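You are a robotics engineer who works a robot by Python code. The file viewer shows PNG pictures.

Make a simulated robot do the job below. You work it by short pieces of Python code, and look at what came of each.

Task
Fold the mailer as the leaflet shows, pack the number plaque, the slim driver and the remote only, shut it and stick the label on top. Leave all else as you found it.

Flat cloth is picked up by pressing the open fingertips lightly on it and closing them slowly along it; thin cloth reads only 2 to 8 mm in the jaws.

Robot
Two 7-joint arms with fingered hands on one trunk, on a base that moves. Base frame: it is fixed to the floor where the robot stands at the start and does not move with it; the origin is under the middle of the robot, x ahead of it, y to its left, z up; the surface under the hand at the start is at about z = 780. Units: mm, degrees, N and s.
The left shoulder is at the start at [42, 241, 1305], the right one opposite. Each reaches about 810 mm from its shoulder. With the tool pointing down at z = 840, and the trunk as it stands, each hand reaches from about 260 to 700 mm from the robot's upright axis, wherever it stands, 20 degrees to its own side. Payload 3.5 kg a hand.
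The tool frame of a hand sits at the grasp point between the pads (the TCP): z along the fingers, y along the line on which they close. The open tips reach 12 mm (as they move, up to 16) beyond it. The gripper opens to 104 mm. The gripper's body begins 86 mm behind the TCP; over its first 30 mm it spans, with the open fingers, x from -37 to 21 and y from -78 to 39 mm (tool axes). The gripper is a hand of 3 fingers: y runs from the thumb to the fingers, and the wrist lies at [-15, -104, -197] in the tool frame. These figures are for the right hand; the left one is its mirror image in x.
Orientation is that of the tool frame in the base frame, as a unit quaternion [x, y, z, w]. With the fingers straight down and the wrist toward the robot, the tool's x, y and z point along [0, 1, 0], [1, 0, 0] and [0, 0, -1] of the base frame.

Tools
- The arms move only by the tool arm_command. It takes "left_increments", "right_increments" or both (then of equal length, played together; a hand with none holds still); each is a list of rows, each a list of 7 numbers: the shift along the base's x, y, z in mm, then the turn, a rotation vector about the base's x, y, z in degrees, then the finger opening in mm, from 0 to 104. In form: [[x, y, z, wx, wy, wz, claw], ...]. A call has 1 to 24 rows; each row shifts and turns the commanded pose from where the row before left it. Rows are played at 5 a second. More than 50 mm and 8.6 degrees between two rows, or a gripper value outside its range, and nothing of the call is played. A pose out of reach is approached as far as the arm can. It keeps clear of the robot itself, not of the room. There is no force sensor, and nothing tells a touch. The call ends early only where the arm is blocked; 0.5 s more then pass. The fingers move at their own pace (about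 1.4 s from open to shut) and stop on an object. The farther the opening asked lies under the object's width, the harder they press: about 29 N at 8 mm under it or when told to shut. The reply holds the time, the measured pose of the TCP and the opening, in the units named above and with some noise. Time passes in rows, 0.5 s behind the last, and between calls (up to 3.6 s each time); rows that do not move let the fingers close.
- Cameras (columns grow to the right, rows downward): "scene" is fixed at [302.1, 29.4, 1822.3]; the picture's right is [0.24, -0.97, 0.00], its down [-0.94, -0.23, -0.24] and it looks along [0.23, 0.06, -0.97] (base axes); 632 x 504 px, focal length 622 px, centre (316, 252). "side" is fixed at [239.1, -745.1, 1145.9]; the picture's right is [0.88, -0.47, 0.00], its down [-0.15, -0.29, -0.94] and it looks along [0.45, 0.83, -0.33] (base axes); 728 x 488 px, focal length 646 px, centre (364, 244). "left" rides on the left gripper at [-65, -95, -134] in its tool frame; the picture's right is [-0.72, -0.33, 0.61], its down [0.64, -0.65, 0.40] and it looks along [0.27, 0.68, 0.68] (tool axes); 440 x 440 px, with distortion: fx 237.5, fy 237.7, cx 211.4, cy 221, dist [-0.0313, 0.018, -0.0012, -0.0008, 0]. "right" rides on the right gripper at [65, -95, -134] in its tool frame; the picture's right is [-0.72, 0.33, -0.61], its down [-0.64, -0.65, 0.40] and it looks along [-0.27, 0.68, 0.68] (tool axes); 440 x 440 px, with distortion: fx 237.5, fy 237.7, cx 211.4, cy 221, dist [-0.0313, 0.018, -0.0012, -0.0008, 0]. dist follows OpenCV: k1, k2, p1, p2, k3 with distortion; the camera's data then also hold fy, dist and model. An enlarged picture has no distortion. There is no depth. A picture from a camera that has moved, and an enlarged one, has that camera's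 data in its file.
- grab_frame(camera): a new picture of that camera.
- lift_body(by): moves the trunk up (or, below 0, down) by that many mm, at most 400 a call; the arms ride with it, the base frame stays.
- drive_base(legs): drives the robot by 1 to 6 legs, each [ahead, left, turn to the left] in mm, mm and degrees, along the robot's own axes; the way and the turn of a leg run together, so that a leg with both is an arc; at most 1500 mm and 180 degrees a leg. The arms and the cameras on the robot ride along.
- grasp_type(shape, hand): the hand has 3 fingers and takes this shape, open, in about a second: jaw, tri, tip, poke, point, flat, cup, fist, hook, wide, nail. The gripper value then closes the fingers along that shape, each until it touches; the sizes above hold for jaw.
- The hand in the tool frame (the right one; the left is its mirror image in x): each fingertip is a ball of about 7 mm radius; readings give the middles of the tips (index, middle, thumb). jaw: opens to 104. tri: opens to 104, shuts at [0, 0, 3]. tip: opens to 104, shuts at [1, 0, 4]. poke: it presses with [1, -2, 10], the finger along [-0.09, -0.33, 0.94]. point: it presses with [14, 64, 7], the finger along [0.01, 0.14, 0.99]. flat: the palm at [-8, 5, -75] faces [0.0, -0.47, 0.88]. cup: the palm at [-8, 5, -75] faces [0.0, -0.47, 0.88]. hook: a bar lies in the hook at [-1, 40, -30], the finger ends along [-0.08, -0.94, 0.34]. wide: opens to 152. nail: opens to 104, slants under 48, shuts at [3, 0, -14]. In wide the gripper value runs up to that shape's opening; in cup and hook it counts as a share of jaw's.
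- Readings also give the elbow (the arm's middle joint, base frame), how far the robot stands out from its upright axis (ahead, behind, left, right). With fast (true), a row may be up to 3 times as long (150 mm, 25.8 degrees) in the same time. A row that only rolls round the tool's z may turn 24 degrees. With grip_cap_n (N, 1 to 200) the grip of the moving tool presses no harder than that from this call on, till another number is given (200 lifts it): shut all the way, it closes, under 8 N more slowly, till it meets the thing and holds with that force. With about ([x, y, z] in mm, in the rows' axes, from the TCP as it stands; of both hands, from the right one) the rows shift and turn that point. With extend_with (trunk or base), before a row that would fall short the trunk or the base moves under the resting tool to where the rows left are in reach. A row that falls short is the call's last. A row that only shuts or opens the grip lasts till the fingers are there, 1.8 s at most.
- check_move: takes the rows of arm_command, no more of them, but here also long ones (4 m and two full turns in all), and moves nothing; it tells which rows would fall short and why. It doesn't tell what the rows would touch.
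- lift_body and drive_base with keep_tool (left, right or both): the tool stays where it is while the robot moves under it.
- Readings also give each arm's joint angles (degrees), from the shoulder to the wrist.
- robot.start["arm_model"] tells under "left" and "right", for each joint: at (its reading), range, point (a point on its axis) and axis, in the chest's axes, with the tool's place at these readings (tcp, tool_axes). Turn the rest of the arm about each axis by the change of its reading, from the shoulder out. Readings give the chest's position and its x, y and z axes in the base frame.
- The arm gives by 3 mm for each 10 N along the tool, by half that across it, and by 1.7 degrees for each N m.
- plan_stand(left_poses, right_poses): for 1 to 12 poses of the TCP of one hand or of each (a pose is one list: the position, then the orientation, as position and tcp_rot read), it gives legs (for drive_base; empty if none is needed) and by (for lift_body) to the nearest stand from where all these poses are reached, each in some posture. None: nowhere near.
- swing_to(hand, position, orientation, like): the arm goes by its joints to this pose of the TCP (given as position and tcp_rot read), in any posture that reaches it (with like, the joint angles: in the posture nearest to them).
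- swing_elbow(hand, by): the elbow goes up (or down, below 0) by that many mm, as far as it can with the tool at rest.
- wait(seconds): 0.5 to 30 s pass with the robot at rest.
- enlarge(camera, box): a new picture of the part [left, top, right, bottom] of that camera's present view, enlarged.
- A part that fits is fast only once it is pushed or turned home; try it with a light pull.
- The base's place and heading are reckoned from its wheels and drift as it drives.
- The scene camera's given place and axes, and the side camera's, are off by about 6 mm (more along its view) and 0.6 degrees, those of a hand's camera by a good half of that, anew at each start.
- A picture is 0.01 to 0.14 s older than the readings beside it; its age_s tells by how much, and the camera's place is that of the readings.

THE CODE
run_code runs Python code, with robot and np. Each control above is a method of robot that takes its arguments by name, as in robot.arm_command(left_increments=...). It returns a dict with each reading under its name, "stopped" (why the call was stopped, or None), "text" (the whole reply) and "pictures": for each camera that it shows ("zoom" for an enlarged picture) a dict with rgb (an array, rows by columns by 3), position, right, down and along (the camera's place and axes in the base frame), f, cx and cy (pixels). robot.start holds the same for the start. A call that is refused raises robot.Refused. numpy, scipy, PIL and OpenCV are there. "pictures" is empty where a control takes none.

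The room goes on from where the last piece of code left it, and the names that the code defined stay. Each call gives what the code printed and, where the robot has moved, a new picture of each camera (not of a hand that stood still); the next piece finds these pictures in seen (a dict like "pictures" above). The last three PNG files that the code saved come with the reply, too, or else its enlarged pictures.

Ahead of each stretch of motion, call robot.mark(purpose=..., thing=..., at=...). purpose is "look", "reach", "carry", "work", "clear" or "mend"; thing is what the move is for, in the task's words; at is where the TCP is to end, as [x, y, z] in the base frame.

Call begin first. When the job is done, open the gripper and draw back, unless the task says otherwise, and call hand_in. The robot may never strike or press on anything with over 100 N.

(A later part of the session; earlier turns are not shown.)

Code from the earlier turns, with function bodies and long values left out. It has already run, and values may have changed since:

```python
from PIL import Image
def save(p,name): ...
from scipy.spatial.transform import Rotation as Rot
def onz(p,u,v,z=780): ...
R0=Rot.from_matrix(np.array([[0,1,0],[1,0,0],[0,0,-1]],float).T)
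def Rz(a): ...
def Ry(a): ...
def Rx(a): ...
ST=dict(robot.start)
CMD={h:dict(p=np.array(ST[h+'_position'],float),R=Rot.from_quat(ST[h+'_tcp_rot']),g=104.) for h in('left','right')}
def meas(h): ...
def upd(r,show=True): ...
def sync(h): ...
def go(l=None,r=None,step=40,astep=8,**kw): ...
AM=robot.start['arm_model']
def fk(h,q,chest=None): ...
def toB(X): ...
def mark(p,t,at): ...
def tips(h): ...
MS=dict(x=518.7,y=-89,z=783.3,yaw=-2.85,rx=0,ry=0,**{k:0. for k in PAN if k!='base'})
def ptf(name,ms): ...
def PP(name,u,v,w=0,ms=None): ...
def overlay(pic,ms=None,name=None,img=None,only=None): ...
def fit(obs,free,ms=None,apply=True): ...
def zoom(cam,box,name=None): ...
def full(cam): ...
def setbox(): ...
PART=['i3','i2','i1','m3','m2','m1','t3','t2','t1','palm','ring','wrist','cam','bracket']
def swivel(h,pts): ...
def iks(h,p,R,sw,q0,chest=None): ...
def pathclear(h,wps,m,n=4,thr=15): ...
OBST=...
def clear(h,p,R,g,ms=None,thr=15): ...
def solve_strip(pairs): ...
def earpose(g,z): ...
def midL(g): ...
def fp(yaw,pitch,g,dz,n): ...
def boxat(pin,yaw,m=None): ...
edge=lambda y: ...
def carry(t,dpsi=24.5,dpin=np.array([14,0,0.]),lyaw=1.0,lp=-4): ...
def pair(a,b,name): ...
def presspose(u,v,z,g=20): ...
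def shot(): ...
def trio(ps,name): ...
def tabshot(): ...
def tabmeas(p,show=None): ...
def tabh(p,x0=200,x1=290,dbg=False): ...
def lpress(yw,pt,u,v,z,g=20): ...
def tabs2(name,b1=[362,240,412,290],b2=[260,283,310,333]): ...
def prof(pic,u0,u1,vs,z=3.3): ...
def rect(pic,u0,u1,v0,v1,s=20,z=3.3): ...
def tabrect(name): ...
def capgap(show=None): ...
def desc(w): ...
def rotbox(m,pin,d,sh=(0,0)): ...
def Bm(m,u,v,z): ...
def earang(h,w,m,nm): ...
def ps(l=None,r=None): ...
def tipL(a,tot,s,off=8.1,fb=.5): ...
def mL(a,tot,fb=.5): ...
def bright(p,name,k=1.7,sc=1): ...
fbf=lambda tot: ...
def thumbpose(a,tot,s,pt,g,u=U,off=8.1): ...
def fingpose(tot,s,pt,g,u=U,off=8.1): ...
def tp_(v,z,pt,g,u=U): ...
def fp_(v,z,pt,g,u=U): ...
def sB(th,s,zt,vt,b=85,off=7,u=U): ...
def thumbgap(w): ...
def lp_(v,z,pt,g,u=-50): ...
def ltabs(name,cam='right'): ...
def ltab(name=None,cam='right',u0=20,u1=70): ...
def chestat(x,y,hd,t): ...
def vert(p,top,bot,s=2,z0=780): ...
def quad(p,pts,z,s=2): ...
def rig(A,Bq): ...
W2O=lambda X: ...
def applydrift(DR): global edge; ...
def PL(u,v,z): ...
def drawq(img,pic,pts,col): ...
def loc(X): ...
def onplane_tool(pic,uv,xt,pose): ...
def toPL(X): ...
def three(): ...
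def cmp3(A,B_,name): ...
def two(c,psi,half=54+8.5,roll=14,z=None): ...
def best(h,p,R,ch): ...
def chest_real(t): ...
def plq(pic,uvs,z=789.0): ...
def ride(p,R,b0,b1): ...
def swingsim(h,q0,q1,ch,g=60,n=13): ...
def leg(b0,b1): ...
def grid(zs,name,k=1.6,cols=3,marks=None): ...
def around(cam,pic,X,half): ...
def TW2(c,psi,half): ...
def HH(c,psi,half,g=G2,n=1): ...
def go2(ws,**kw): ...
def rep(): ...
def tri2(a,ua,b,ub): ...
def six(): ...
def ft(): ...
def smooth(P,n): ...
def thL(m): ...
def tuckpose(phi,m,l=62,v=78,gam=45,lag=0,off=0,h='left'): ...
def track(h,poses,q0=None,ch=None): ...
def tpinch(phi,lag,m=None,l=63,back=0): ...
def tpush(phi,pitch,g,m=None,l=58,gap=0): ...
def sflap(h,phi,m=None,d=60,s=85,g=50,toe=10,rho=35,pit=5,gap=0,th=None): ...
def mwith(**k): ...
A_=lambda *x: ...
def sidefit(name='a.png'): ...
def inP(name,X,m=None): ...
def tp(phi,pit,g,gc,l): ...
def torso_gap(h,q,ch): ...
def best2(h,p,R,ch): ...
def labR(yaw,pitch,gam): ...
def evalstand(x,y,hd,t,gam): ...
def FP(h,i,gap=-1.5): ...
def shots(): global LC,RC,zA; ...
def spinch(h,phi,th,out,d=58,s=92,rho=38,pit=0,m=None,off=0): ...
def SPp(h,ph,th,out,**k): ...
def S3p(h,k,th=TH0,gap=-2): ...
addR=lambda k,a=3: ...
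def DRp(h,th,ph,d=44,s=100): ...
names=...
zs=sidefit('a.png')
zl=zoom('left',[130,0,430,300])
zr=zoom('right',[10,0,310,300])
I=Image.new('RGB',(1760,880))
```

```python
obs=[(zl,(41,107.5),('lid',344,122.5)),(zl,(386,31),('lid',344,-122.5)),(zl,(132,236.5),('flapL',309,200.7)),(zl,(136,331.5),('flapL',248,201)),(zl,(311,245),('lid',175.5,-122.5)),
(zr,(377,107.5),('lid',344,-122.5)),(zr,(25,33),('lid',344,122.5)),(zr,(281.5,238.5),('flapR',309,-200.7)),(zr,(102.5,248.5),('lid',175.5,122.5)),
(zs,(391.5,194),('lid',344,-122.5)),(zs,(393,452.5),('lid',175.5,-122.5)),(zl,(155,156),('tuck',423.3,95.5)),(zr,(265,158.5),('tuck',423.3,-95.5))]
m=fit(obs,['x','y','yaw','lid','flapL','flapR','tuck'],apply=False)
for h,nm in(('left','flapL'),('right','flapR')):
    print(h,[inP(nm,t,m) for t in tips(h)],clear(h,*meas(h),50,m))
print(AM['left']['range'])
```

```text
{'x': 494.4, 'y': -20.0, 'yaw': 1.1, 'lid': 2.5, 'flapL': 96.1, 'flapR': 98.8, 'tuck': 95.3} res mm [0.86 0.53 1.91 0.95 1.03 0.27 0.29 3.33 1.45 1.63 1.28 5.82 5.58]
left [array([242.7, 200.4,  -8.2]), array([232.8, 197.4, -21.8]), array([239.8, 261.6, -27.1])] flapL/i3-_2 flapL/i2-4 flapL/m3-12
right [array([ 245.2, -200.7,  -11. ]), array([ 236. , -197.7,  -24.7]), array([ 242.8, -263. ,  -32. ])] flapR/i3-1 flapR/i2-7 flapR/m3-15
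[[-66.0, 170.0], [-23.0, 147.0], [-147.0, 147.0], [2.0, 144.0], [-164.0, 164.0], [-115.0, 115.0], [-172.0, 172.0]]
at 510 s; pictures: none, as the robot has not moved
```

```python
MS.update(m); MS['yaw']=0.9; setbox()
def mth(th,**k):
    mm=dict(MS); mm['lid']=th+90-mm['back']; mm.update(k); return mm
def ltips(g): return np.array([[-6,7+g/2,4],[11,7+g/2,4],[-0.3,-7-g/2,3.5]])
def cgrip(th,R,g,l=28,dl=0,phi=98,tuck=None,vT=None):
    # deepest finger tip at l on the tuck (dl mm into it); thumb holds the left flap at phi
    mm=mth(th,flapL=phi); 
    if tuck is not None: mm['tuck']=tuck
    Rt,tt=ptf('tuck',mm); T=R.apply(ltips(g)); n=Rt.apply([0,0,1]); j=int(np.argmax(T[:2]@n))
    v=90
    for _ in range(4):
        p=PP('tuck',344+l,v,-3-7+dl,mm)-T[j]
        if vT is None:
            Rf_,tf=ptf('flapL',mm); w=Rf_.inv().apply(p+T[2]-tf)[2]; v+=(w+10.5)
        else: v+=vT-toB(p+T[2])[1]
    return p,R,j,v
res_=[]
for yaw in(-20,-35,-50,-65,-80):
  for pit in(30,40,50,60,70):
    for roll in(0,-15,-30,-45):
      for g in(50,65):
        R=Rz(yaw)*Rx(roll)*Ry(-pit)*R0
        p0,_,j,v=cgrip(0,R,g); t0=inP('flapL',p0+R.apply(ltips(g)[2]),mth(0,flapL=98))
        p1,_,j1,v1=cgrip(28,R,g); t1=inP('flapL',p1+R.apply(ltips(g)[2]),mth(28,flapL=98))
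        if not(v<103 and 32<t0[1]-122.5<62 and t0[0]<305): continue
        res_.append((yaw,pit,roll,g,round(v),j,j1,(round(t0[0]-175),round(t0[1]-122.5)),(round(t1[0]-175),round(t1[1]-122.5)),best2('left',p0,R,None),clear('left',p0,R,g,mth(0,flapL=98),8)))
for r in res_: print(r)
```

```text
Traceback (most recent call last):
  File "code358", line 27, in <module>
    res_.append((yaw,pit,roll,g,round(v),j,j1,(round(t0[0]-175),round(t0[1]-122.5)),(round(t1[0]-175),round(t1[1]-122.5)),best2('left',p0,R,None),clear('left',p0,R,g,mth(0,flapL=98),8)))
                                                                                                                          ~~~~~^^^^^^^^^^^^^^^^^^
  File "code340", line 18, in best2
    mg=np.minimum(q-rng[:,0],rng[:,1]-q).min(); tg=torso_gap(h,q,ch); sc=min(mg,tg*0.6,(q[3]-10)*0.8)
                                                   ~~~~~~~~~^^^^^^^^
  File "code340", line 7, in torso_gap
    p,R,pts=fk(h,q,ch); e,w=pts[3],pts[5]; cp,cR=ch
                                           ^^^^^
TypeError: cannot unpack non-iterable NoneType object
at 510 s; pictures: none, as the robot has not moved
```

```python
CH=(np.array(ST['chest position']),Rot.from_matrix(np.array(ST['chest axes']).T)); print(CH[0])
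res_=[]
for yaw in(-20,-35,-50,-65,-80):
  for pit in(30,40,50,60,70):
    for roll in(0,-15,-30,-45):
      for g in(50,65):
        R=Rz(yaw)*Rx(roll)*Ry(-pit)*R0
        p0,_,j,v=cgrip(0,R,g); t0=inP('flapL',p0+R.apply(ltips(g)[2]),mth(0,flapL=98))
        p1,_,j1,v1=cgrip(28,R,g); t1=inP('flapL',p1+R.apply(ltips(g)[2]),mth(28,flapL=98))
        if not(v<103 and 32<t0[1]-122.5<62 and t0[0]<305): continue
        res_.append((yaw,pit,roll,g,round(v),j,j1,(round(t0[0]-175),round(t0[1]-122.5)),(round(t1[0]-175),round(t1[1]-122.5)),best2('left',p0,R,CH),clear('left',p0,R,g,mth(0,flapL=98),8)))
for r in res_: print(r)
```

```text
[  59.8   60.1 1316.2]
(-50, 60, 0, 65, 100, 1, 1, (108, 62), (132, 90), (47, 47, 123, 45), 'tuck/m3-_1 tuck/i3-1 flapL/t3-1')
(-65, 50, 0, 50, 92, 1, 1, (128, 55), (146, 75), (51, 51, 151, 45), 'tuck/m3-_1 flapL/t3-1 tuck/i3-1')
(-65, 50, 0, 65, 83, 1, 1, (116, 59), (138, 84), (50, 50, 148, 45), 'tuck/m3-_1 flapL/t3-1 tuck/i3-1')
(-65, 60, 0, 50, 101, 1, 1, (121, 51), (139, 75), (58, 58, 188, 70), 'tuck/m3-_1 tuck/i3-1 flapL/t3-1')
(-65, 60, 0, 65, 93, 1, 1, (108, 54), (129, 84), (59, 59, 185, 70), 'tuck/m3-_1 tuck/i3-1 flapL/t3-1')
(-80, 40, 0, 65, 68, 1, 1, (126, 49), (142, 70), (50, 50, 161, 45), 'tuck/m3-_0 flapL/t3-0 tuck/i3-1')
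(-80, 50, 0, 50, 87, 1, 1, (128, 46), (142, 66), (40, 40, 156, 45), 'tuck/m3-_1 flapL/t3-1 tuck/i3-1')
(-80, 50, 0, 65, 78, 1, 1, (116, 47), (132, 73), (40, 40, 154, 45), 'tuck/m3-_1 flapL/t3-1 tuck/i3-1')
(-80, 60, 0, 50, 97, 1, 1, (121, 44), (135, 68), (36, 36, 96, 20), 'tuck/m3-_1 flapL/t3-1 tuck/i3-1')
(-80, 60, 0, 65, 89, 1, 1, (108, 45), (124, 76), (35, 35, 94, 20), 'tuck/m3-_1 flapL/t3-1 tuck/i3-1')
(-80, 60, -15, 50, 97, 1, 1, (126, 58), (146, 78), (36, 36, 94, 20), 'tuck/m3-_1 flapL/t3-1 tuck/i3-5')
(-80, 70, 0, 65, 102, 1, 1, (102, 43), (118, 76), (35, 44, 133, 45), 'tuck/m3-_1 tuck/i3-1 flapL/t3-1')
at 510 s; pictures: none, as the robot has not moved
```

```python
RG=Rz(MS['yaw']-70)*Ry(-60)*R0; GG=55
def RC_(th): return Rz(MS['yaw'])*Ry(-0.6*th)*Rz(-MS['yaw'])*RG
pc,_,j,v=cgrip(0,RG,GG,l=30,dl=-4,phi=102); print(pc,j,v,inP('flapL',pc+RG.apply(ltips(GG)[2]),mth(0,flapL=102)))
p0,R_0=CMD['left']['p'],CMD['left']['R']
def slerp(Ra,Rb,t): return Rot.from_rotvec((Rb*Ra.inv()).as_rotvec()*t)*Ra
print(np.degrees((RG*R_0.inv()).magnitude()),toB(p0),toB(pc))
W=[(p0+A_(-3,30,12),slerp(R_0,RG,0.15),GG),(pc+A_(-22,58,-20),slerp(R_0,RG,0.65),GG),(pc+A_(-4,34,8),RG,GG),(pc,RG,GG,3)]
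mo=mth(0,flapL=73)
for w in W: print(np.round(toB(w[0])),[np.round(toB(w[0]+w[1].apply(t))) for t in ltips(GG)])
pathclear('left',W[:3],mo,n=5,thr=12)
arc=[(cgrip(th,RC_(th),GG,l=30,dl=4,phi=102 if th<30 else 97)[0],RC_(th),GG) for th in(0,8,16,24,32,40)]
for r in track('left',[(w[0],w[1]) for w in W+arc]): print(r)
for th,w in zip((0,8,16,24,32,40),arc):
    mm=mth(th,flapL=102 if th<30 else 97); print(th,np.round(toB(w[0])),inP('flapL',w[0]+w[1].apply(ltips(GG)[2]),mm),[inP('tuck',w[0]+w[1].apply(t),mm) for t in ltips(GG)[:2]],clear('left',*w,mm,10))
print('right')
RT=[(0,70,78,99),(8,80,70,101),(16,89,63,102),(24,96,60,102),(32,102,60,98),(40,106,60,95)]
ra=[(*sflap('right',ph,d=d,s=s,g=50,toe=6,th=th),50) for th,s,d,ph in RT]
print(CMD['right']['p'],np.degrees((CMD['right']['R']*ra[0][1].inv()).as_rotvec()))
for (th,s,d,ph),w in zip(RT,ra): print(th,np.round(w[0]),clear('right',*w,mth(th,flapR=ph),14))
for r in track('right',[(w[0],w[1]) for w in ra]): print(r)
```

```text
[ 535.86   89.17 1022.53] 1 92.85344560066865 [295.7 175.2 -10.5]
77.32141002832054 [-18.41 133.52 158.45] [ 43.14 108.56 242.53]
[-21. 164. 170.] [array([ 11., 149., 177.]), array([ 15., 163., 167.]), array([-54., 168., 162.])]
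[ 22. 167. 223.] [array([ 39., 146., 245.]), array([ 52., 155., 240.]), array([  2., 179., 197.])]
[ 40. 143. 251.] [array([ 41., 121., 278.]), array([ 57., 127., 278.]), array([ 35., 156., 219.])]
[ 43. 109. 243.] [array([ 45.,  87., 270.]), array([ 61.,  93., 270.]), array([ 38., 122., 211.])]
   [-19. 140. 161.] flapL/i2+_8 flapL/m3-_8 flapL/m2-_5 flapL/i1-_3 flapL/i3+_1
   [-19. 146. 163.] flapL/i2-_8 flapL/m3-_6 flapL/i3+_5 flapL/m2-0 flapL/i1-1
   [-20. 152. 166.] flapL/i2-_8 flapL/i3+_8 flapL/m3-_2 flapL/m2-5 flapL/i1-6
   [-20. 158. 168.] flapL/i3-_5 flapL/i2-_4 flapL/m3-2 flapL/m2-10 flapL/i1-10
   [-21. 164. 170.] flapL/i3-_1 flapL/i2-1 flapL/m3-8
   [-12. 164. 181.] flapL/i3-_7 flapL/i2-1 flapL/m3-7
   [ -4. 165. 191.] flapL/i3-_6 flapL/i2-1 flapL/m3-7
   [  5. 166. 202.] flapL/i3-_6 flapL/i2-3 flapL/m3-8
   [ 13. 166. 212.] flapL/i3-_4 flapL/m3-9
   [ 22. 167. 223.] flapL/i3-6 flapL/m3-10
   [ 26. 162. 228.] flapL/m3-9 flapL/i3-11
   [ 29. 157. 234.] tuck/i3-11 flapL/m3-11
   [ 33. 152. 239.] tuck/i3-8 flapL/t3-11
   [ 36. 147. 245.] flapL/t3-8 tuck/i3-10 tuck/m3-12
   [ 40. 143. 251.] flapL/t3-5
([42, 54, -76, 115, 11, -27, 90], np.float64(0.0), 6, 29)
([30, 51, -56, 101, -11, 12, 80], np.float64(0.0), 6, 43)
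([31, 40, -49, 85, -17, 39, 64], np.float64(0.0), 6, 59)
([33, 35, -51, 82, -19, 36, 63], np.float64(0.0), 5, 58)
([32, 34, -50, 81, -19, 38, 62], np.float64(0.2), 2, 57)
([27, 34, -48, 84, -19, 39, 55], np.float64(0.0), 7, 57)
([23, 34, -45, 85, -20, 40, 48], np.float64(0.0), 7, 57)
([18, 33, -43, 85, -21, 43, 42], np.float64(0.0), 7, 56)
([15, 32, -41, 83, -22, 48, 35], np.float64(0.0), 7, 55)
([12, 29, -40, 80, -23, 53, 27], np.float64(0.0), 7, 52)
0 [ 44. 109. 235.] [287.7 174.4 -10.5] [array([389.9,  87.2,  -7.5]), array([374.,  93.,  -6.])] tuck/m3-_5 tuck/i3-_3 flapL/t3-1 tuck/m2-10
8 [ 23. 108. 227.] [289.1 177.8 -10.5] [array([389.8,  86.5,  -8.4]), array([374. ,  92.3,  -6. ])] tuck/m3-_5 tuck/i3-_2 flapL/t3-1 tuck/m2-10
16 [  2. 107. 217.] [290.6 181.1 -10.5] [array([389.6,  85.8,  -9.2]), array([374. ,  91.6,  -6. ])] tuck/m3-_5 tuck/i3-_1 flapL/t3-1 tuck/m2-10
24 [-16. 107. 204.] [292.3 184.3 -10.5] [array([389.4,  85.2, -10.1]), array([374.,  91.,  -6.])] tuck/m3-_5 tuck/i3-_1 flapL/t3-1 tuck/m2-10
32 [-33. 112. 188.] [294.2 187.3 -10.5] [array([389.2,  90.2, -11. ]), array([374. ,  96.1,  -6. ])] tuck/m3-_5 tuck/i3-0 flapL/t3-1 tuck/m2-10
40 [-47. 111. 170.] [296.2 190.2 -10.5] [array([388.9,  89.9, -11.8]), array([374. ,  95.7,  -6. ])] tuck/m3-_5 flapL/t3-1 tuck/i3-1 tuck/m2-10
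right
[ 476.81 -152.75  938.45] [-0.48  4.07  2.59]
0 [ 478. -149.  937.] flapR/i3-_0 flapR/i2-6 flapR/m3-13
8 [ 476. -148.  937.] flapR/i3-_0 flapR/i2-5 flapR/m3-13
16 [ 471. -148.  935.] flapR/i3-_0 flapR/i2-5 flapR/m3-13
24 [ 462. -149.  930.] flapR/i3-_0 flapR/i2-4 flapR/m3-14
32 [ 451. -153.  922.] flapR/i3-_0 flapR/i2-5 flapR/m3-14
40 [ 442. -157.  910.] flapR/i3-_0 flapR/i2-6 flapR/m3-14
([67, 62, -103, 106, 17, -10, 100], np.float64(0.2), 17, 38)
([66, 63, -103, 106, 16, -11, 100], np.float64(0.1), 1, 38)
([64, 63, -102, 107, 16, -11, 100], np.float64(0.2), 1, 37)
([61, 64, -99, 108, 13, -11, 101], np.float64(0.0), 3, 36)
([57, 65, -96, 108, 10, -11, 102], np.float64(0.1), 5, 36)
([51, 65, -92, 108, 6, -10, 103], np.float64(0.1), 5, 36)
at 510 s; pictures: none, as the robot has not moved
```

```python
W=[(p0+A_(-6,43,14),slerp(R_0,RG,0.17),GG),(pc+A_(-22,64,-17),slerp(R_0,RG,0.65),GG),(pc+A_(-4,40,9),RG,GG),(pc+A_(0,0,1),RG,GG,4)]
pathclear('left',W[:3],mo,n=5,thr=5)
mark('mend','mailer lid: thumb on side flap, fingers on tuck flap',W[-1][0])
go(l=W,grip_cap_n=1)
MS['flapL']=102
shots()
for h,nm in(('left','flapL'),('right','flapR')):
    print(h,[inP(nm,t) for t in tips(h)],ST[h+'_fingertips'])
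```

```text
[-19. 142. 161.] flapL/i2-_8 flapL/m3-_7 flapL/i3+_3 flapL/m2-_2 flapL/i1-_1
   [-21. 151. 164.] flapL/i2-_8 flapL/i3-_8 flapL/m3-_1 flapL/m2-5
   [-22. 159. 167.] flapL/i3-_4 flapL/i2-_2 flapL/m3-5
   [-23. 168. 170.] flapL/i3-3
   [-15. 176. 183.] flapL/i3-5
   [ -5. 175. 194.] flapL/i3-3
   [  4. 174. 204.] flapL/i3-2
   [ 13. 174. 215.] flapL/i3-4
STOPPED stopped in row 3 (left hand): the arm was blocked; the commanded pose is now the measured one
left t 511.5 [469.9 141.8 947.6] err [-65.96  52.63 -75.93] rot [ 8.67 58.03 32.9 ] g 54.3 q [ 42  54 -76 114  13 -27  90]
right t 511.5 [ 477.5 -154.1  939.2] err [ 0.69 -1.35  0.75] rot [0.27 0.12 0.04] g 49.8 q [  82   59 -121  103   26   -5   99]
Traceback (most recent call last):
  File "code362", line 5, in <module>
    go(l=W,grip_cap_n=1)
    ~~^^^^^^^^^^^^^^^^^^
  File "code10", line 53, in go
    return play(mkrows('left',l,step,astep) if l else None,mkrows('right',r,step,astep) if r else None,**kw)
  File "code40", line 25, in play
    if bad or r.get('stopped'): raise Short(str(bad)+r['text'][:400])
                                ^^^^^^^^^^^^^^^^^^^^^^^^^^^^^^^^^^^^^
Short: ['left']t: 511.5
left_position: [469.9, 141.8, 947.6]
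left_tcp_rot: [0.745, 0.59, -0.187, 0.249]
left_gripper_width: 54.3
left_shape: jaw
left_fingertips: [[-5.7, 34.2, 3.9], [10.8, 34.8, 3.7], [0.1, -35.1, 3.2]]
left_joint angles: [41.9, 53.9, -75.9, 114.5, 13.1, -27.4, 89.7]
left_elbow: [231.4, 516.1, 1162.8]
right_position: [477.5, -154.1, 939.2]
right_tcp_rot: [0.634, 0.712, 0.201, -0.227]
right_gripp
at 512 s; pictures: scene, left, side
```

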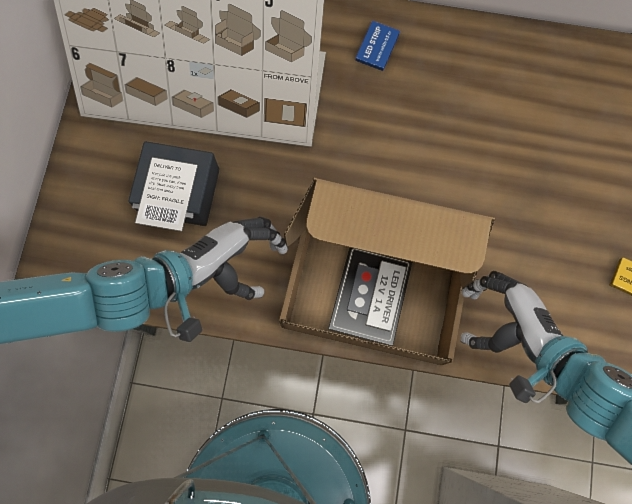

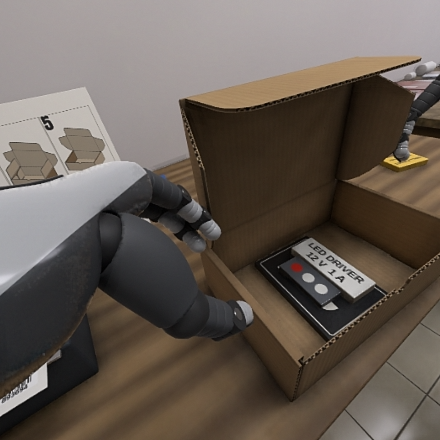

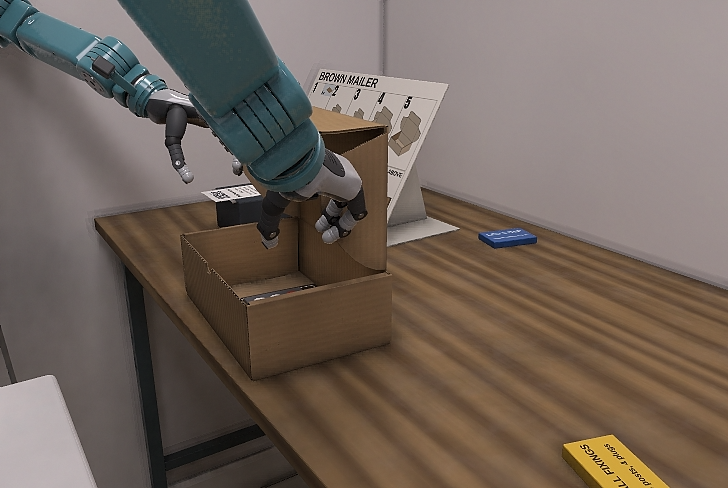

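```python
for h in('left','right'): print(h,CMD[h]['p'],meas(h)[0])
S=full('scene'); D=full('side')
print([onz(S,*uv,780) for uv in((15,310),(45,190),(72,75))],[onz(S,*uv,0) for uv in((137,335),(105,490))])
print(onz(D,96,218,780))
print(ST['text']); 
save(zoom('side',[0,0,300,300]),'a.png'); save(zoom('scene',[0,150,300,450]),'b.png')
print(np.round(fk('left',ST['left_joint angles'])[2]))
```

```text
left [ 535.86   89.17 1023.53] [469.9 141.8 947.6]
right [ 476.81 -152.75  938.45] [ 477.5 -154.1  939.2]
[array([329.97, 556.08, 780.  ]), array([543.8 , 580.27, 780.  ]), array([768.39, 608.9 , 780.  ])] [array([368.33, 578.65,   0.  ]), array([-58.9 , 532.68,   0.  ])]
[347.25 571.73 780.  ]
t: 511.5
left_position: [469.9, 141.8, 947.6]
left_tcp_rot: [0.745, 0.59, -0.187, 0.249]
left_gripper_width: 54.3
left_shape: jaw
left_fingertips: [[-5.7, 34.2, 3.9], [10.8, 34.8, 3.7], [0.1, -35.1, 3.2]]
left_joint angles: [41.9, 53.9, -75.9, 114.5, 13.1, -27.4, 89.7]
left_elbow: [231.4, 516.1, 1162.8]
right_position: [477.5, -154.1, 939.2]
right_tcp_rot: [0.634, 0.712, 0.201, -0.227]
right_gripper_width: 49.8
right_shape: jaw
right_fingertips: [[5.3, 32.1, 4.1], [-10.6, 31.8, 3.5], [0.7, -33.2, 3.1]]
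right_joint angles: [82.3, 59.1, -120.9, 103.3, 26.4, -5.4, 98.6]
right_elbow: [227.7, -437.3, 1264.2]
left joints allow a turn about the tool's z of: [320.0, -140.0]
trunk travel left (down, up): [-410.0, 344.0]
robot x, y, heading: [39.3, 59.6, -2.7]
stands out: [519.0, 240.0, 535.0, 562.0]
chest position: [59.7, 58.1, 1316.9]
chest axes: [[0.9973, -0.046, -0.0565], [0.0461, 0.9989, 0.0011], [0.0564, -0.0037, 0.9984]]
stopped in row 3 (left hand): the arm was blocked; the commanded pose is now the measured one
[[  88.  230. 1316.]
 [  91.  297. 1316.]
 [ 127.  369. 1274.]
 [ 232.  519. 1164.]
 [ 288.  454. 1126.]
 [ 369.  288. 1083.]
 [ 401.  257. 1053.]]
at 512 s; pictures: a.png, b.png
```

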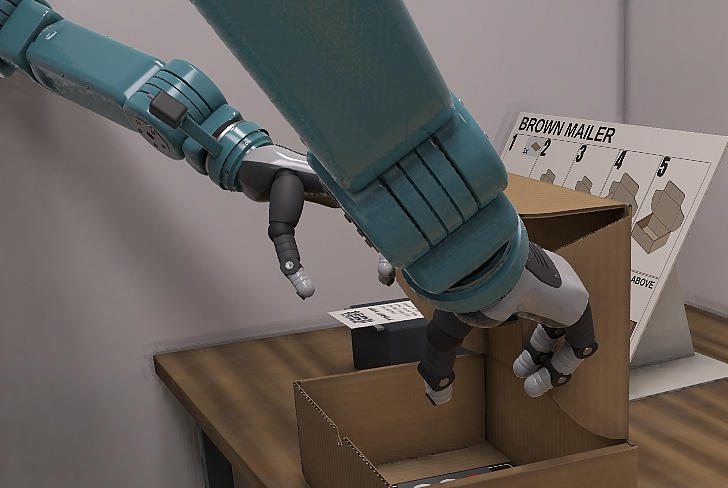

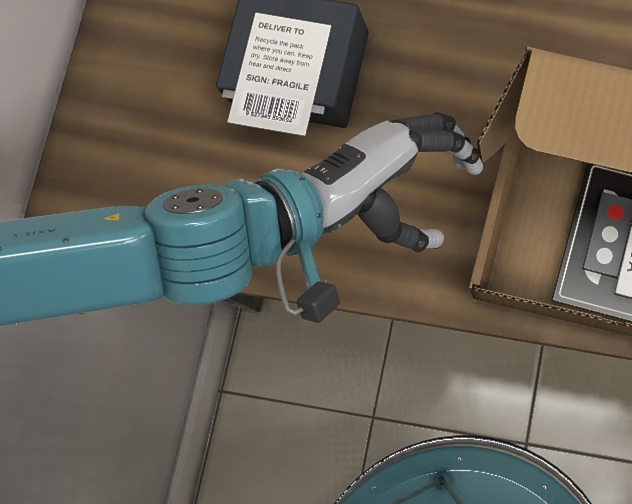

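```python
sync('left'); sync('right'); CMD['left']['g']=55.; 
WN=A_(-np.sin(np.radians(5)),np.cos(np.radians(5)),0); WP=A_(231,590,0)
def wallgap(q,ch=None):
    p,R,pts=fk('left',q,ch); cam=p+R.apply([-66,-100,-140])
    return round(min((WP-pts[3])@WN-70,(WP-pts[5])@WN-58,(WP-cam)@WN-25))
CH=(np.array(ST['chest position']),Rot.from_matrix(np.array(ST['chest axes']).T))
q0=np.array(ST['left_joint angles']); print('now',wallgap(q0),swivel('left',fk('left',q0)[2]))
p0,R_0=meas('left')
W=[(p0+A_(-2,14,8),slerp(R_0,RG,0.1),GG),(pc+A_(-22,64,-17),slerp(R_0,RG,0.62),GG),(pc+A_(-4,40,9),RG,GG),(pc+A_(0,0,1),RG,GG,4)]
for sw in(45,35,25,15):
    q,e=iks('left',p0,R_0,sw,q0); print('sw',sw,np.round(q),round(e,1),np.round(fk('left',q)[2][3]),wallgap(q),torso_gap('left',q,CH))
    T_=track('left',[(w[0],w[1]) for w in W+arc],q0=q)
    print('   ',[(wallgap(r[0]),r[3],torso_gap('left',np.array(r[0],float),CH)) for r in T_])
```

```text
now 1 82.29994205272813
sw 45 [  8.  35. -29. 114.  38. -42.  37.] 0.0 [ 145.  457. 1064.] 55 123
    [(33, 29, 129), (-2, 44, 170), (31, 48, 216), (57, 49, 205), (61, 49, 206), (56, 51, 192), (50, 52, 174), (49, 53, 164), (52, 53, 160), (60, 54, 161)]
sw 35 [  4.  28. -21. 114.  40. -48.  28.] 0.0 [ 128.  427. 1045.] 84 106
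    [(58, 29, 122), (55, 44, 158), (117, 43, 120), (139, 41, 101), (144, 40, 96), (141, 40, 92), (143, 39, 84), (150, 37, 72), (152, 36, 67), (156, 35, 61)]
sw 25 [  2.  20. -14. 114.  40. -54.  19.] 0.0 [ 114.  393. 1030.] 116 83
    [(90, 29, 105), (77, 44, 140), (129, 42, 107), (156, 37, 83), (156, 37, 83), (158, 36, 73), (160, 35, 65), (163, 34, 59), (165, 33, 54), (169, 32, 49)]
sw 15 [ -0.  12.  -8. 114.  40. -59.  11.] 0.0 [ 105.  356. 1019.] 152 56
    [(130, 29, 74), (111, 44, 111), (151, 37, 84), (174, 33, 65), (174, 33, 65), (176, 32, 55), (178, 31, 46), (181, 30, 40), (184, 29, 36), (187, 28, 30)]
at 512 s; pictures: none, as the robot has not moved
```

```python
mark('mend','left elbow away from the wall',p0)
r=robot.swing_elbow(hand='left',by=-125); upd(r); print(r['left_elbow'],r['stopped'],wallgap(np.array(ST['left_joint angles'])))
sync('left')
p0,R_0=meas('left')
T_=track('left',[(w[0],w[1]) for w in W+arc]); print([(wallgap(r[0]),r[3]) for r in T_])
MS['flapL']=76
shots()
```

```text
STOPPED stopped (left hand): the arm was blocked; the commanded pose is now the measured one
left t 512.4 [469.  140.5 950.5] err [-0.9 -1.3  2.9] rot [-0.07  0.14  0.12] g 54.3 q [ 42  54 -75 115  14 -28  89]
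right t 512.4 [ 477.3 -154.1  939.3] err [-0.2  0.   0.1] rot [0. 0. 0.] g 50.0 q [  82   59 -121  103   26   -6   99]
[230.1, 522.7, 1160.7] stopped (left hand): the arm was blocked; the commanded pose is now the measured one 1
[(-12, 29), (2, 44), (47, 60), (70, 59), (75, 58), (72, 58), (73, 57), (75, 56), (77, 55), (85, 53)]
at 512 s; pictures: scene, side, a.png, b.png
```

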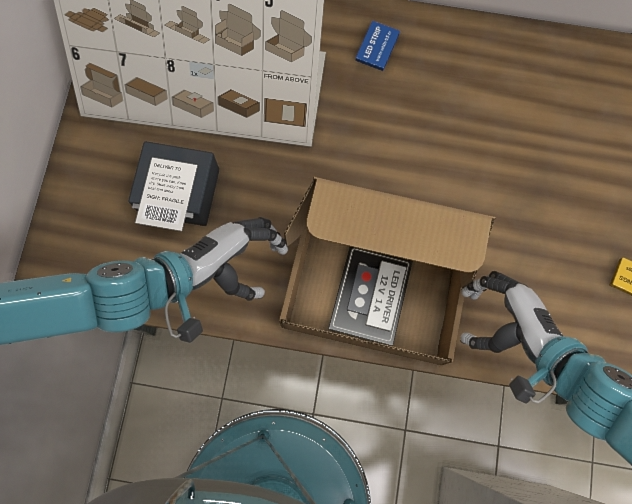

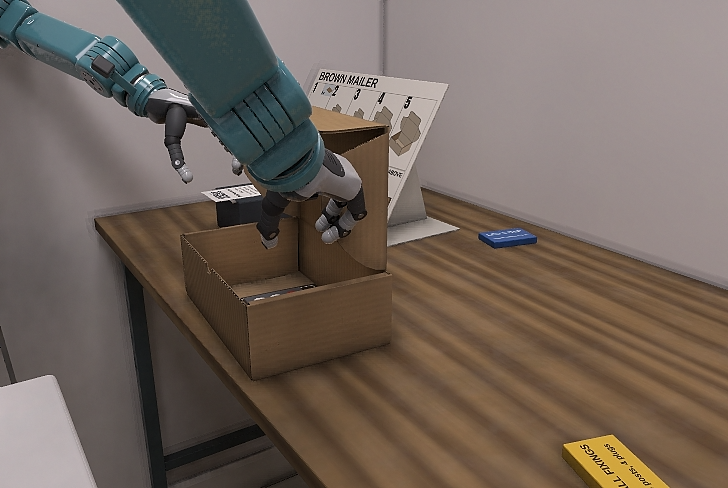

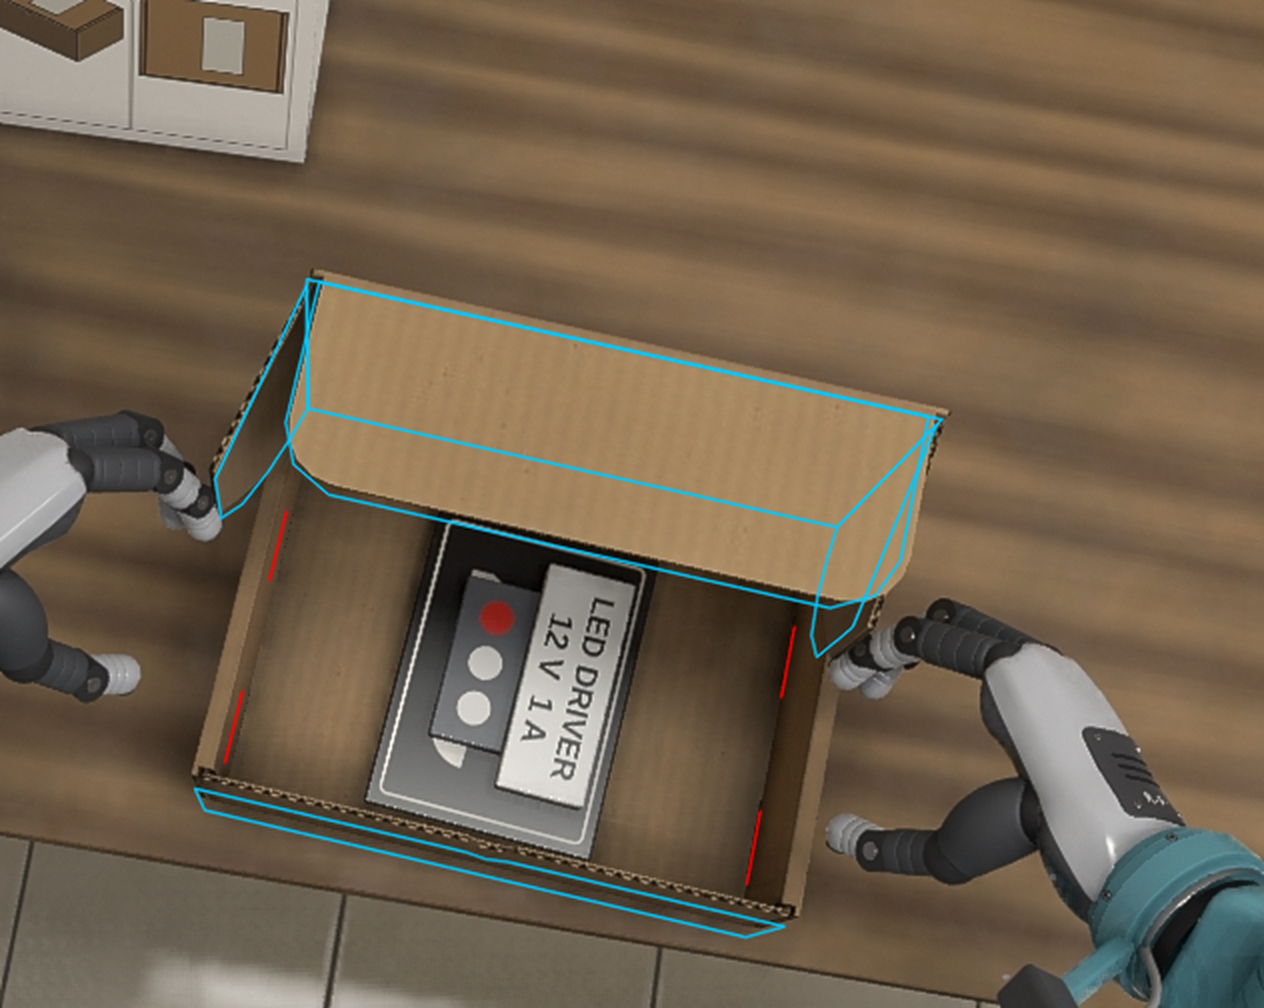

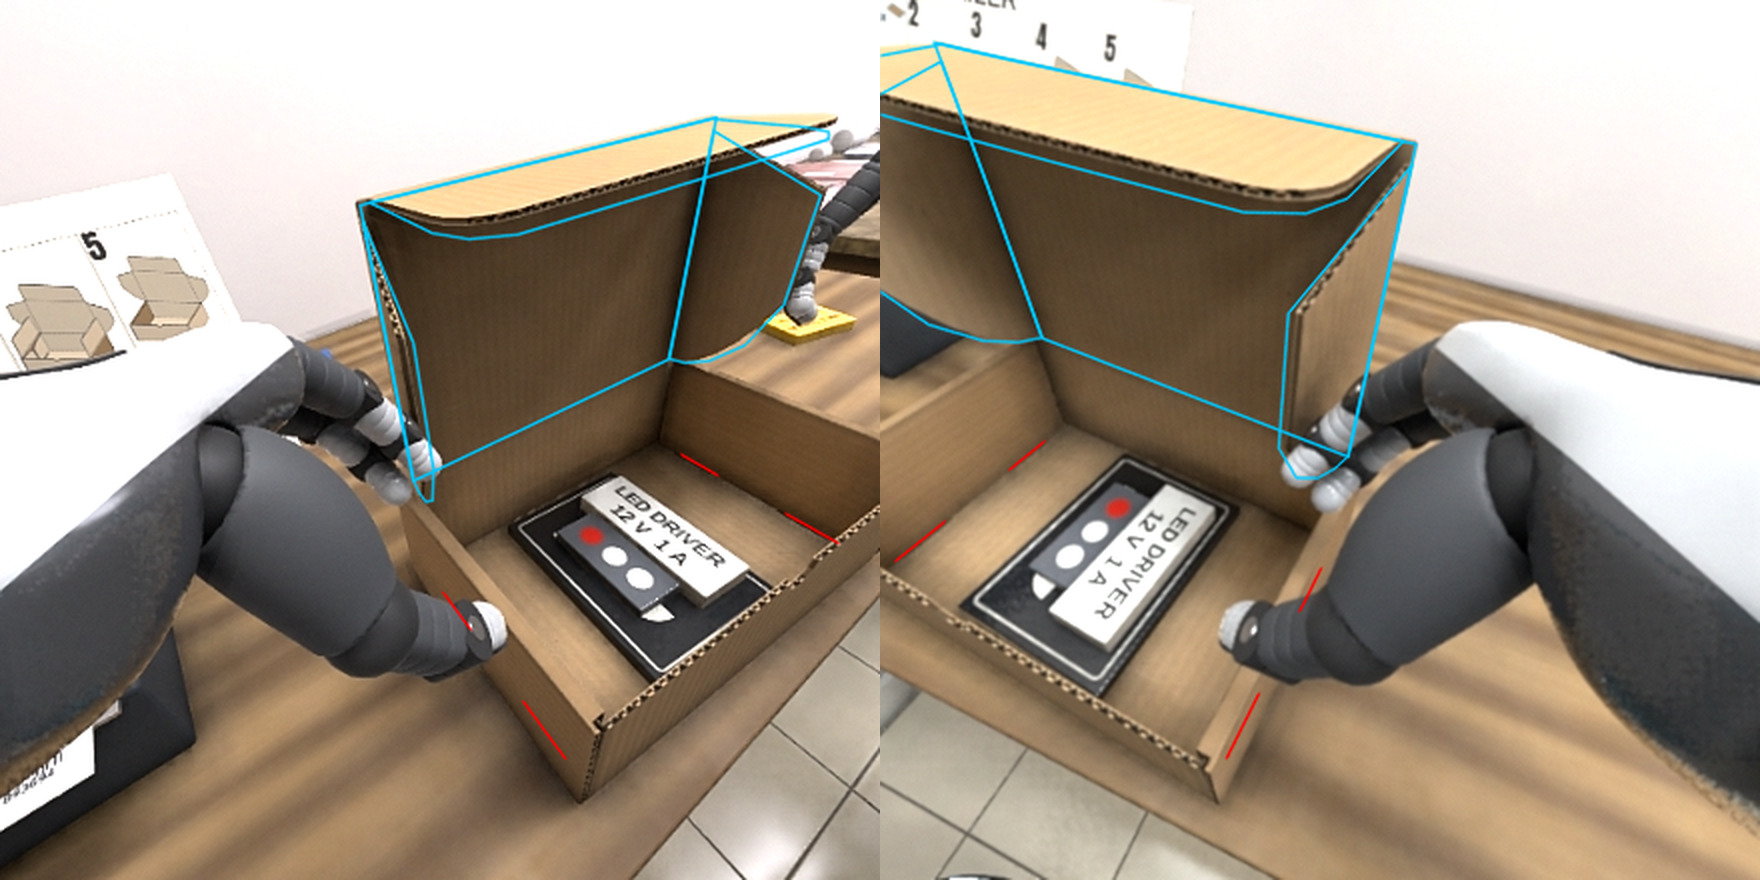

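```python
sync('right')
q0=np.array(ST['left_joint angles']); p0,R_0=meas('left'); tp0=tips('left')[0]
print([ (sw,wallgap(iks('left',p0,R_0,sw,q0)[0])) for sw in(95,88,82,75,68,60,50)])
mo=mth(-1,flapL=73)
for dr,dy,sh in((12,0,(0,3,0)),(18,0,(0,5,0)),(18,-10,(0,5,0)),(22,-15,(0,6,0)),(15,0,(10,8,-10)),(20,0,(15,8,-5))):
    dR=Rz(dy)*Rx(dr); R1=dR*R_0; p1=tp0+dR.apply(p0-tp0)+A_(*sh)
    T_=track('left',[(p0+(p1-p0)*t,slerp(R_0,R1,t)) for t in(0.25,0.5,1)]); q1=np.array(T_[-1][0],float); s1=swivel('left',fk('left',q1)[2])
    print(dr,dy,sh,[wallgap(r[0]) for r in T_],round(s1),[wallgap(iks('left',p1,R1,sw,q1)[0]) for sw in(82,75,68,60,45,30)],clear('left',p1,R1,55,mo,10))
```

```text
[(95, 4), (88, 1), (82, 1), (75, 4), (68, 11), (60, 23), (50, 43)]
12 0 (0, 3, 0) [2, 6, 11] 81 [12, 14, 20, 30, 60, 103] flapL/i2-_1 flapL/i3-_0 flapL/i1-8
18 0 (0, 5, 0) [6, 10, 20] 80 [22, 23, 28, 37, 66, 107] flapL/i2-_1 flapL/i3-0 flapL/i1-5
18 -10 (0, 5, 0) [3, 4, 14] 87 [13, 16, 22, 33, 64, 107] flapL/i2-_2 flapL/i3-_1 flapL/i1-3
22 -15 (0, 6, 0) [3, 5, 15] 90 [16, 19, 25, 36, 67, 110] flapL/i2-_3 flapL/i3-_2 flapL/i1-0
15 0 (10, 8, -10) [5, 10, 20] 81 [19, 21, 26, 36, 65, 107] flapL/i3-_0 flapL/i2-4
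20 0 (15, 8, -5) [6, 11, 29] 80 [29, 30, 35, 44, 73, 113] flapL/i3-0 flapL/i2-4
at 512 s; pictures: none, as the robot has not moved
```

```python
dR=Rx(20); R1=dR*R_0; p1=tp0+dR.apply(p0-tp0)+A_(13,10,-4)
print(clear('left',p1,R1,55,mo,10))
mark('mend','left elbow away from the wall',p1)
r=go(l=[(p1,R1,55,3)]); print(r['left_elbow'],r['stands out'],r['chest position'],wallgap(np.array(ST['left_joint angles'])))
```

```text
flapL/i3-2 flapL/i2-6
left t 513.3 [483.2 153.2 949.1] err [ 1.2   1.7  -2.11] rot [ 0.08 -0.45  0.09] g 54.3 q [ 53  48 -81 118  21 -52  78]
right t 513.3 [ 477.4 -152.1  939. ] err [ 0.1  2.  -0.3] rot [-0.33  0.01 -0.08] g 50.3 q [  82   59 -121  103   26   -6   99]
[271.5, 497.7, 1177.0] [519.0, 240.0, 512.0, 561.0] [58.0, 59.4, 1316.5] 25
at 513 s; pictures: scene, left, side
```

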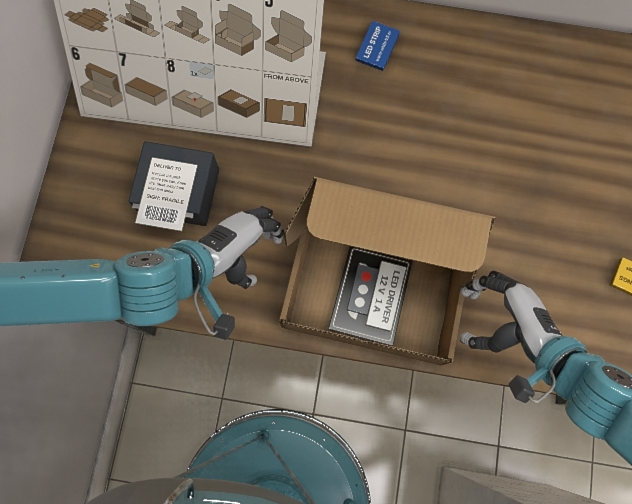

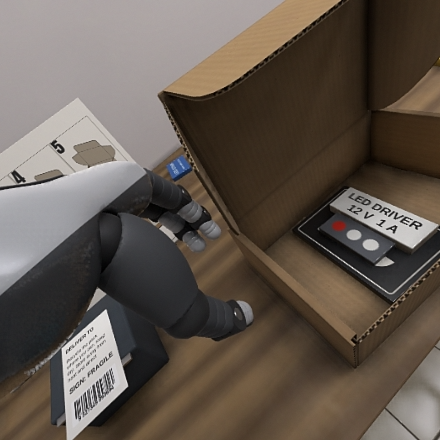

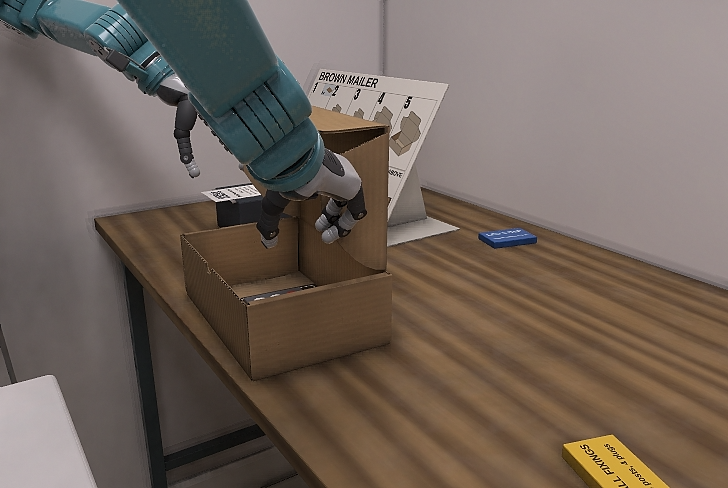

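```python
q0=np.array(ST['left_joint angles']); p0,R_0=meas('left')
print([(sw,wallgap(iks('left',p0,R_0,sw,q0)[0]),round(fk('left',iks('left',p0,R_0,sw,q0)[0])[2][3][2])) for sw in(80,70,60,45,30,25)])
r=robot.swing_elbow(hand='left',by=-140); upd(r); print(r['left_elbow'],r['stopped'],r['stands out'],wallgap(np.array(ST['left_joint angles'])))
```

```text
[(80, 26, 1176), (70, 30, 1143), (60, 41, 1113), (45, 70, 1072), (30, 111, 1041), (25, 127, 1033)]
left t 515.1 [482.6 153.5 948.4] err [ 0.6   2.   -2.81] rot [-0.06 -0.12 -0.05] g 54.3 q [ 12  22 -26 117  21 -70  30]
right t 515.1 [ 477.6 -152.   939. ] err [ 0.3  2.1 -0.3] rot [-0.33  0.01 -0.08] g 49.8 q [  82   59 -121  103   26   -5   99]
[161.1, 399.0, 1035.5] None [519.0, 240.0, 413.0, 560.0] 114
at 515 s; pictures: scene, side
```

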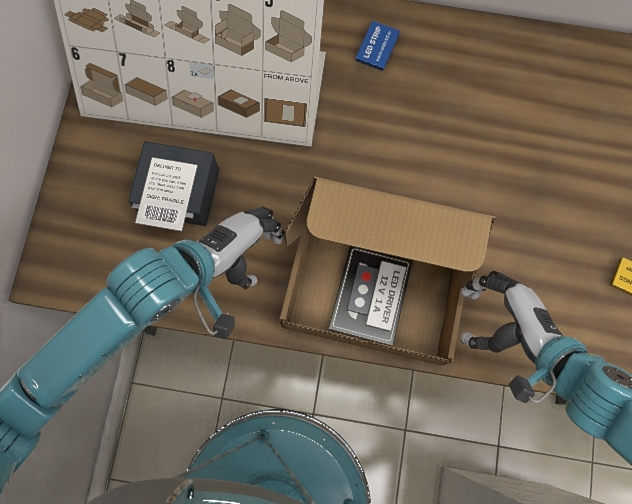

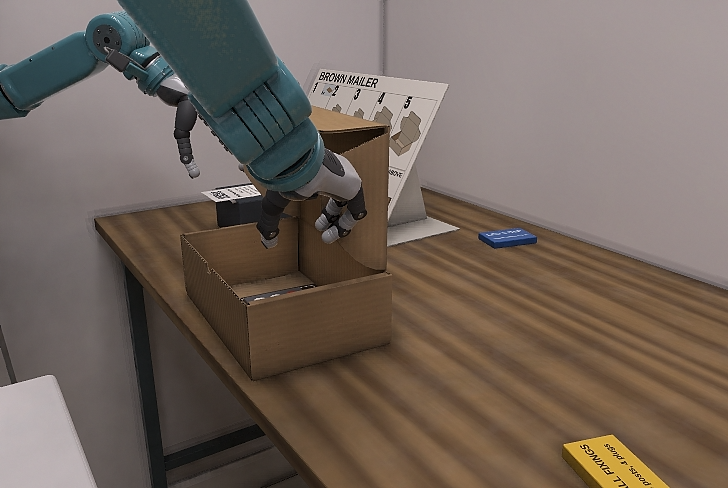

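```python
sync('left'); sync('right'); p0,R_0=meas('left')
MS['x']=496; MS['tuck']=93.5; MS['lid']=1.5; setbox()
mo=mth(-1,flapL=72)
pc=cgrip(-1,RG,GG,l=30,dl=-5,phi=102)[0]
W=[(p0+A_(0,12,18),slerp(R_0,RG,0.2),GG),(pc+A_(-22,66,-17),slerp(R_0,RG,0.65),GG),(pc+A_(-4,40,9),RG,GG),(pc,RG,GG,4)]
pathclear('left',W[:3],mo,n=5,thr=6)
T_=track('left',[(w[0],w[1]) for w in W+arc]); print([(wallgap(r[0]),r[3]) for r in T_])
assert min(wallgap(r[0]) for r in T_)>45
mark('reach','mailer lid: thumb on side flap, fingers on tuck flap',W[-1][0])
r=go(l=W,grip_cap_n=1); print(r['left_elbow'],r['stands out'])
MS['flapL']=102
shots()
for h,nm in(('left','flapL'),('right','flapR')):
    print(h,[inP(nm,t) for t in tips(h)],ST[h+'_fingertips'])
print([inP('tuck',t) for t in tips('left')])
```

```text
[-11. 176. 172.] flapL/i3-4
   [-11. 179. 176.] flapL/i3-5
   [  4. 182. 203.] flapL/i3-5
   [ 11. 179. 211.] flapL/i3-4
   [ 18. 177. 220.] flapL/i3-5
[(69, 25), (26, 40), (109, 39), (131, 42), (135, 41), (131, 41), (133, 40), (140, 39), (142, 38), (151, 36)]
Traceback (most recent call last):
  File "code369", line 9, in <module>
    assert min(wallgap(r[0]) for r in T_)>45
           ^^^^^^^^^^^^^^^^^^^^^^^^^^^^^^^^^
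AssertionError
at 515 s; pictures: none, as the robot has not moved
```

```python
for a,b,sh in((0.1,0.4,(-25,64,-12)),(0.05,0.3,(-28,62,-5)),(0.15,0.5,(-18,62,-8)),(0.3,0.8,(-12,60,-8))):
    W=[(p0+A_(0,10,20),slerp(R_0,RG,a),GG),(pc+A_(*sh),slerp(R_0,RG,b),GG),(pc+A_(-4,40,9),RG,GG),(pc,RG,GG,4)]
    ps_=[]; pp,RR=p0,R_0
    for w in W[:3]:
        for t in(0.33,0.67,1): ps_.append((pp+(w[0]-pp)*t,slerp(RR,w[1],t)))
        pp,RR=w[0],w[1]
    T_=track('left',ps_); print(a,b,sh,[wallgap(r[0]) for r in T_],[np.round(fk('left',np.array(r[0],float))[2][[3,5],1]).tolist() for r in T_[3:7]])
    pathclear('left',W[:3],mo,n=5,thr=3)
```

```text
0.1 0.4 (-25, 64, -12) [105, 95, 89, 81, 67, 55, 31, 70, 112] [[432.0, 281.0], [446.0, 296.0], [459.0, 310.0], [485.0, 327.0]]
0.05 0.3 (-28, 62, -5) [111, 106, 101, 91, 82, 78, 44, 65, 112] [[423.0, 272.0], [432.0, 284.0], [437.0, 290.0], [471.0, 318.0]]
0.15 0.5 (-18, 62, -8) [105, 90, 79, 66, 54, 41, 35, 79, 108] [[447.0, 294.0], [459.0, 304.0], [474.0, 318.0], [481.0, 333.0]]
0.3 0.8 (-12, 60, -8) [95, 74, 55, 30, 19, 61, 74, 89, 104] [[483.0, 320.0], [496.0, 337.0], [454.0, 350.0], [441.0, 351.0]]
   [-11. 176. 172.] flapL/i3-3
   [ -1. 181. 198.] flapL/i3-2
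   [  8. 178. 208.] flapL/i3-1
   [ 17. 175. 218.] flapL/i3-3
at 515 s; pictures: none, as the robot has not moved
```

```python
def denseposes(h,W,n=4):
    ps_=[]; pp,RR=CMD[h]['p'],CMD[h]['R']
    for w in W:
        for t in np.linspace(1/n,1,n): ps_.append((pp+(w[0]-pp)*t,slerp(RR,w[1],t)))
        pp,RR=w[0],w[1]
    return ps_
for a,b,sh,c,sh2 in((0.05,0.25,(-20,58,12),0.65,(-8,44,16)),(0.03,0.2,(-15,58,20),0.6,(-2,42,20)),(0.05,0.3,(-15,58,10),0.7,(0,42,12))):
    W=[(p0+A_(0,10,24),slerp(R_0,RG,a),GG),(pc+A_(*sh),slerp(R_0,RG,b),GG),(pc+A_(*sh2),slerp(R_0,RG,c),GG),(pc+A_(0,28,7),RG,GG),(pc,RG,GG,4)]
    T_=track('left',denseposes('left',W[:4],3)); print(a,b,sh,[wallgap(r[0]) for r in T_],T_[-1])
    pathclear('left',W[:4],mo,n=4,thr=4)
```

```text
0.05 0.25 (-20, 58, 12) [111, 106, 95, 97, 93, 90, 79, 62, 51, 71, 102, 122] ([20, 21, -16, 82, 120, -54, -91], np.float64(0.0), 13, 44)
   [ 45. 141. 254.] flapL/t3-3
   [ 47. 137. 252.] flapL/t3-0
0.03 0.2 (-15, 58, 20) [111, 106, 101, 103, 99, 101, 89, 75, 64, 72, 102, 127] ([20, 20, -16, 82, 119, -55, -91], np.float64(0.0), 16, 43)
   [ 47. 140. 255.] flapL/t3-3
   [ 47. 137. 252.] flapL/t3-0
0.05 0.3 (-15, 58, 10) [111, 106, 95, 92, 88, 85, 71, 55, 60, 85, 107, 122] ([20, 21, -16, 82, 120, -54, -91], np.float64(0.0), 11, 44)
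   [ 47. 140. 253.] flapL/t3-3
   [ 47. 137. 252.] flapL/t3-0
at 515 s; pictures: none, as the robot has not moved
```

```python
a,b,sh,c,sh2=(0.03,0.2,(-15,58,20),0.6,(-2,42,20))
W=[(p0+A_(0,10,24),slerp(R_0,RG,a),GG),(pc+A_(*sh),slerp(R_0,RG,b),GG),(pc+A_(*sh2),slerp(R_0,RG,c),GG),(pc+A_(0,28,7),RG,GG),(pc,RG,GG,4)]
mark('reach','mailer lid: thumb on side flap, fingers on tuck flap',W[-1][0])
r=go(l=W[:3],astep=7,grip_cap_n=1); print(r['left_elbow'],r['stands out'],wallgap(np.array(ST['left_joint angles'])))
T_=track('left',denseposes('left',W[3:],4)); print([wallgap(r[0]) for r in T_],T_[-1])
assert min(wallgap(r[0]) for r in T_)>35
r=go(l=W[3:],astep=6); print(r['left_elbow'],r['stands out'])
MS['flapL']=102
shots()
for h,nm in(('left','flapL'),('right','flapR')):
    print(h,[inP(nm,t) for t in tips(h)],ST[h+'_fingertips'])
print([inP('tuck',t) for t in tips('left')])
```

```text
left t 517.4 [ 538.6  131.9 1045.9] err [-0.3   0.39  0.91] rot [ 0.09  0.02 -0.07] g 54.3 q [ 19  35 -26 108  72 -32 -20]
right t 517.4 [ 477.4 -152.   939.1] err [-0.2  0.   0.1] rot [0. 0. 0.] g 50.0 q [  82   59 -121  103   26   -5   99]
[193.2, 454.3, 1077.9] [543.0, 240.0, 477.0, 560.0] 61
[64, 85, 107, 127, 132, 138, 138, 143] ([20, 17, -18, 81, 117, -52, -92], np.float64(0.1), 1, 40)
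left t 519.6 [ 540.9   89.6 1025.9] err [-0.    0.09  0.91] rot [-0.13 -0.2   0.22] g 54.8 q [ 20  17 -17  82 117 -52 -91]
right t 519.6 [ 477.3 -151.9  939.1] err [-0.3  0.1  0.1] rot [0. 0. 0.] g 49.9 q [  82   59 -121  103   26   -5   99]
[206.3, 367.3, 1042.1] [529.0, 240.0, 384.0, 560.0]
left [array([357.7, 175.2,  24.3]), array([358.6, 158.9,  22. ]), array([297. , 173.5, -11.5])] [[-5.7, 34.2, 3.9], [10.8, 34.8, 3.7], [0.0, -36.0, 3.2]]
right [array([ 242.5, -205. ,  -12.3]), array([ 233.5, -200.8,  -24.8]), array([ 239.4, -266.1,  -32.4])] [[5.4, 31.0, 3.7], [-10.6, 31.8, 3.5], [0.7, -33.2, 3.1]]
[array([389.6,  87.8, -16.5]), array([374. ,  93.4, -16.4]), array([399. , 123.1,  43.7])]
at 520 s; pictures: scene, left, side, a.png, b.png
```

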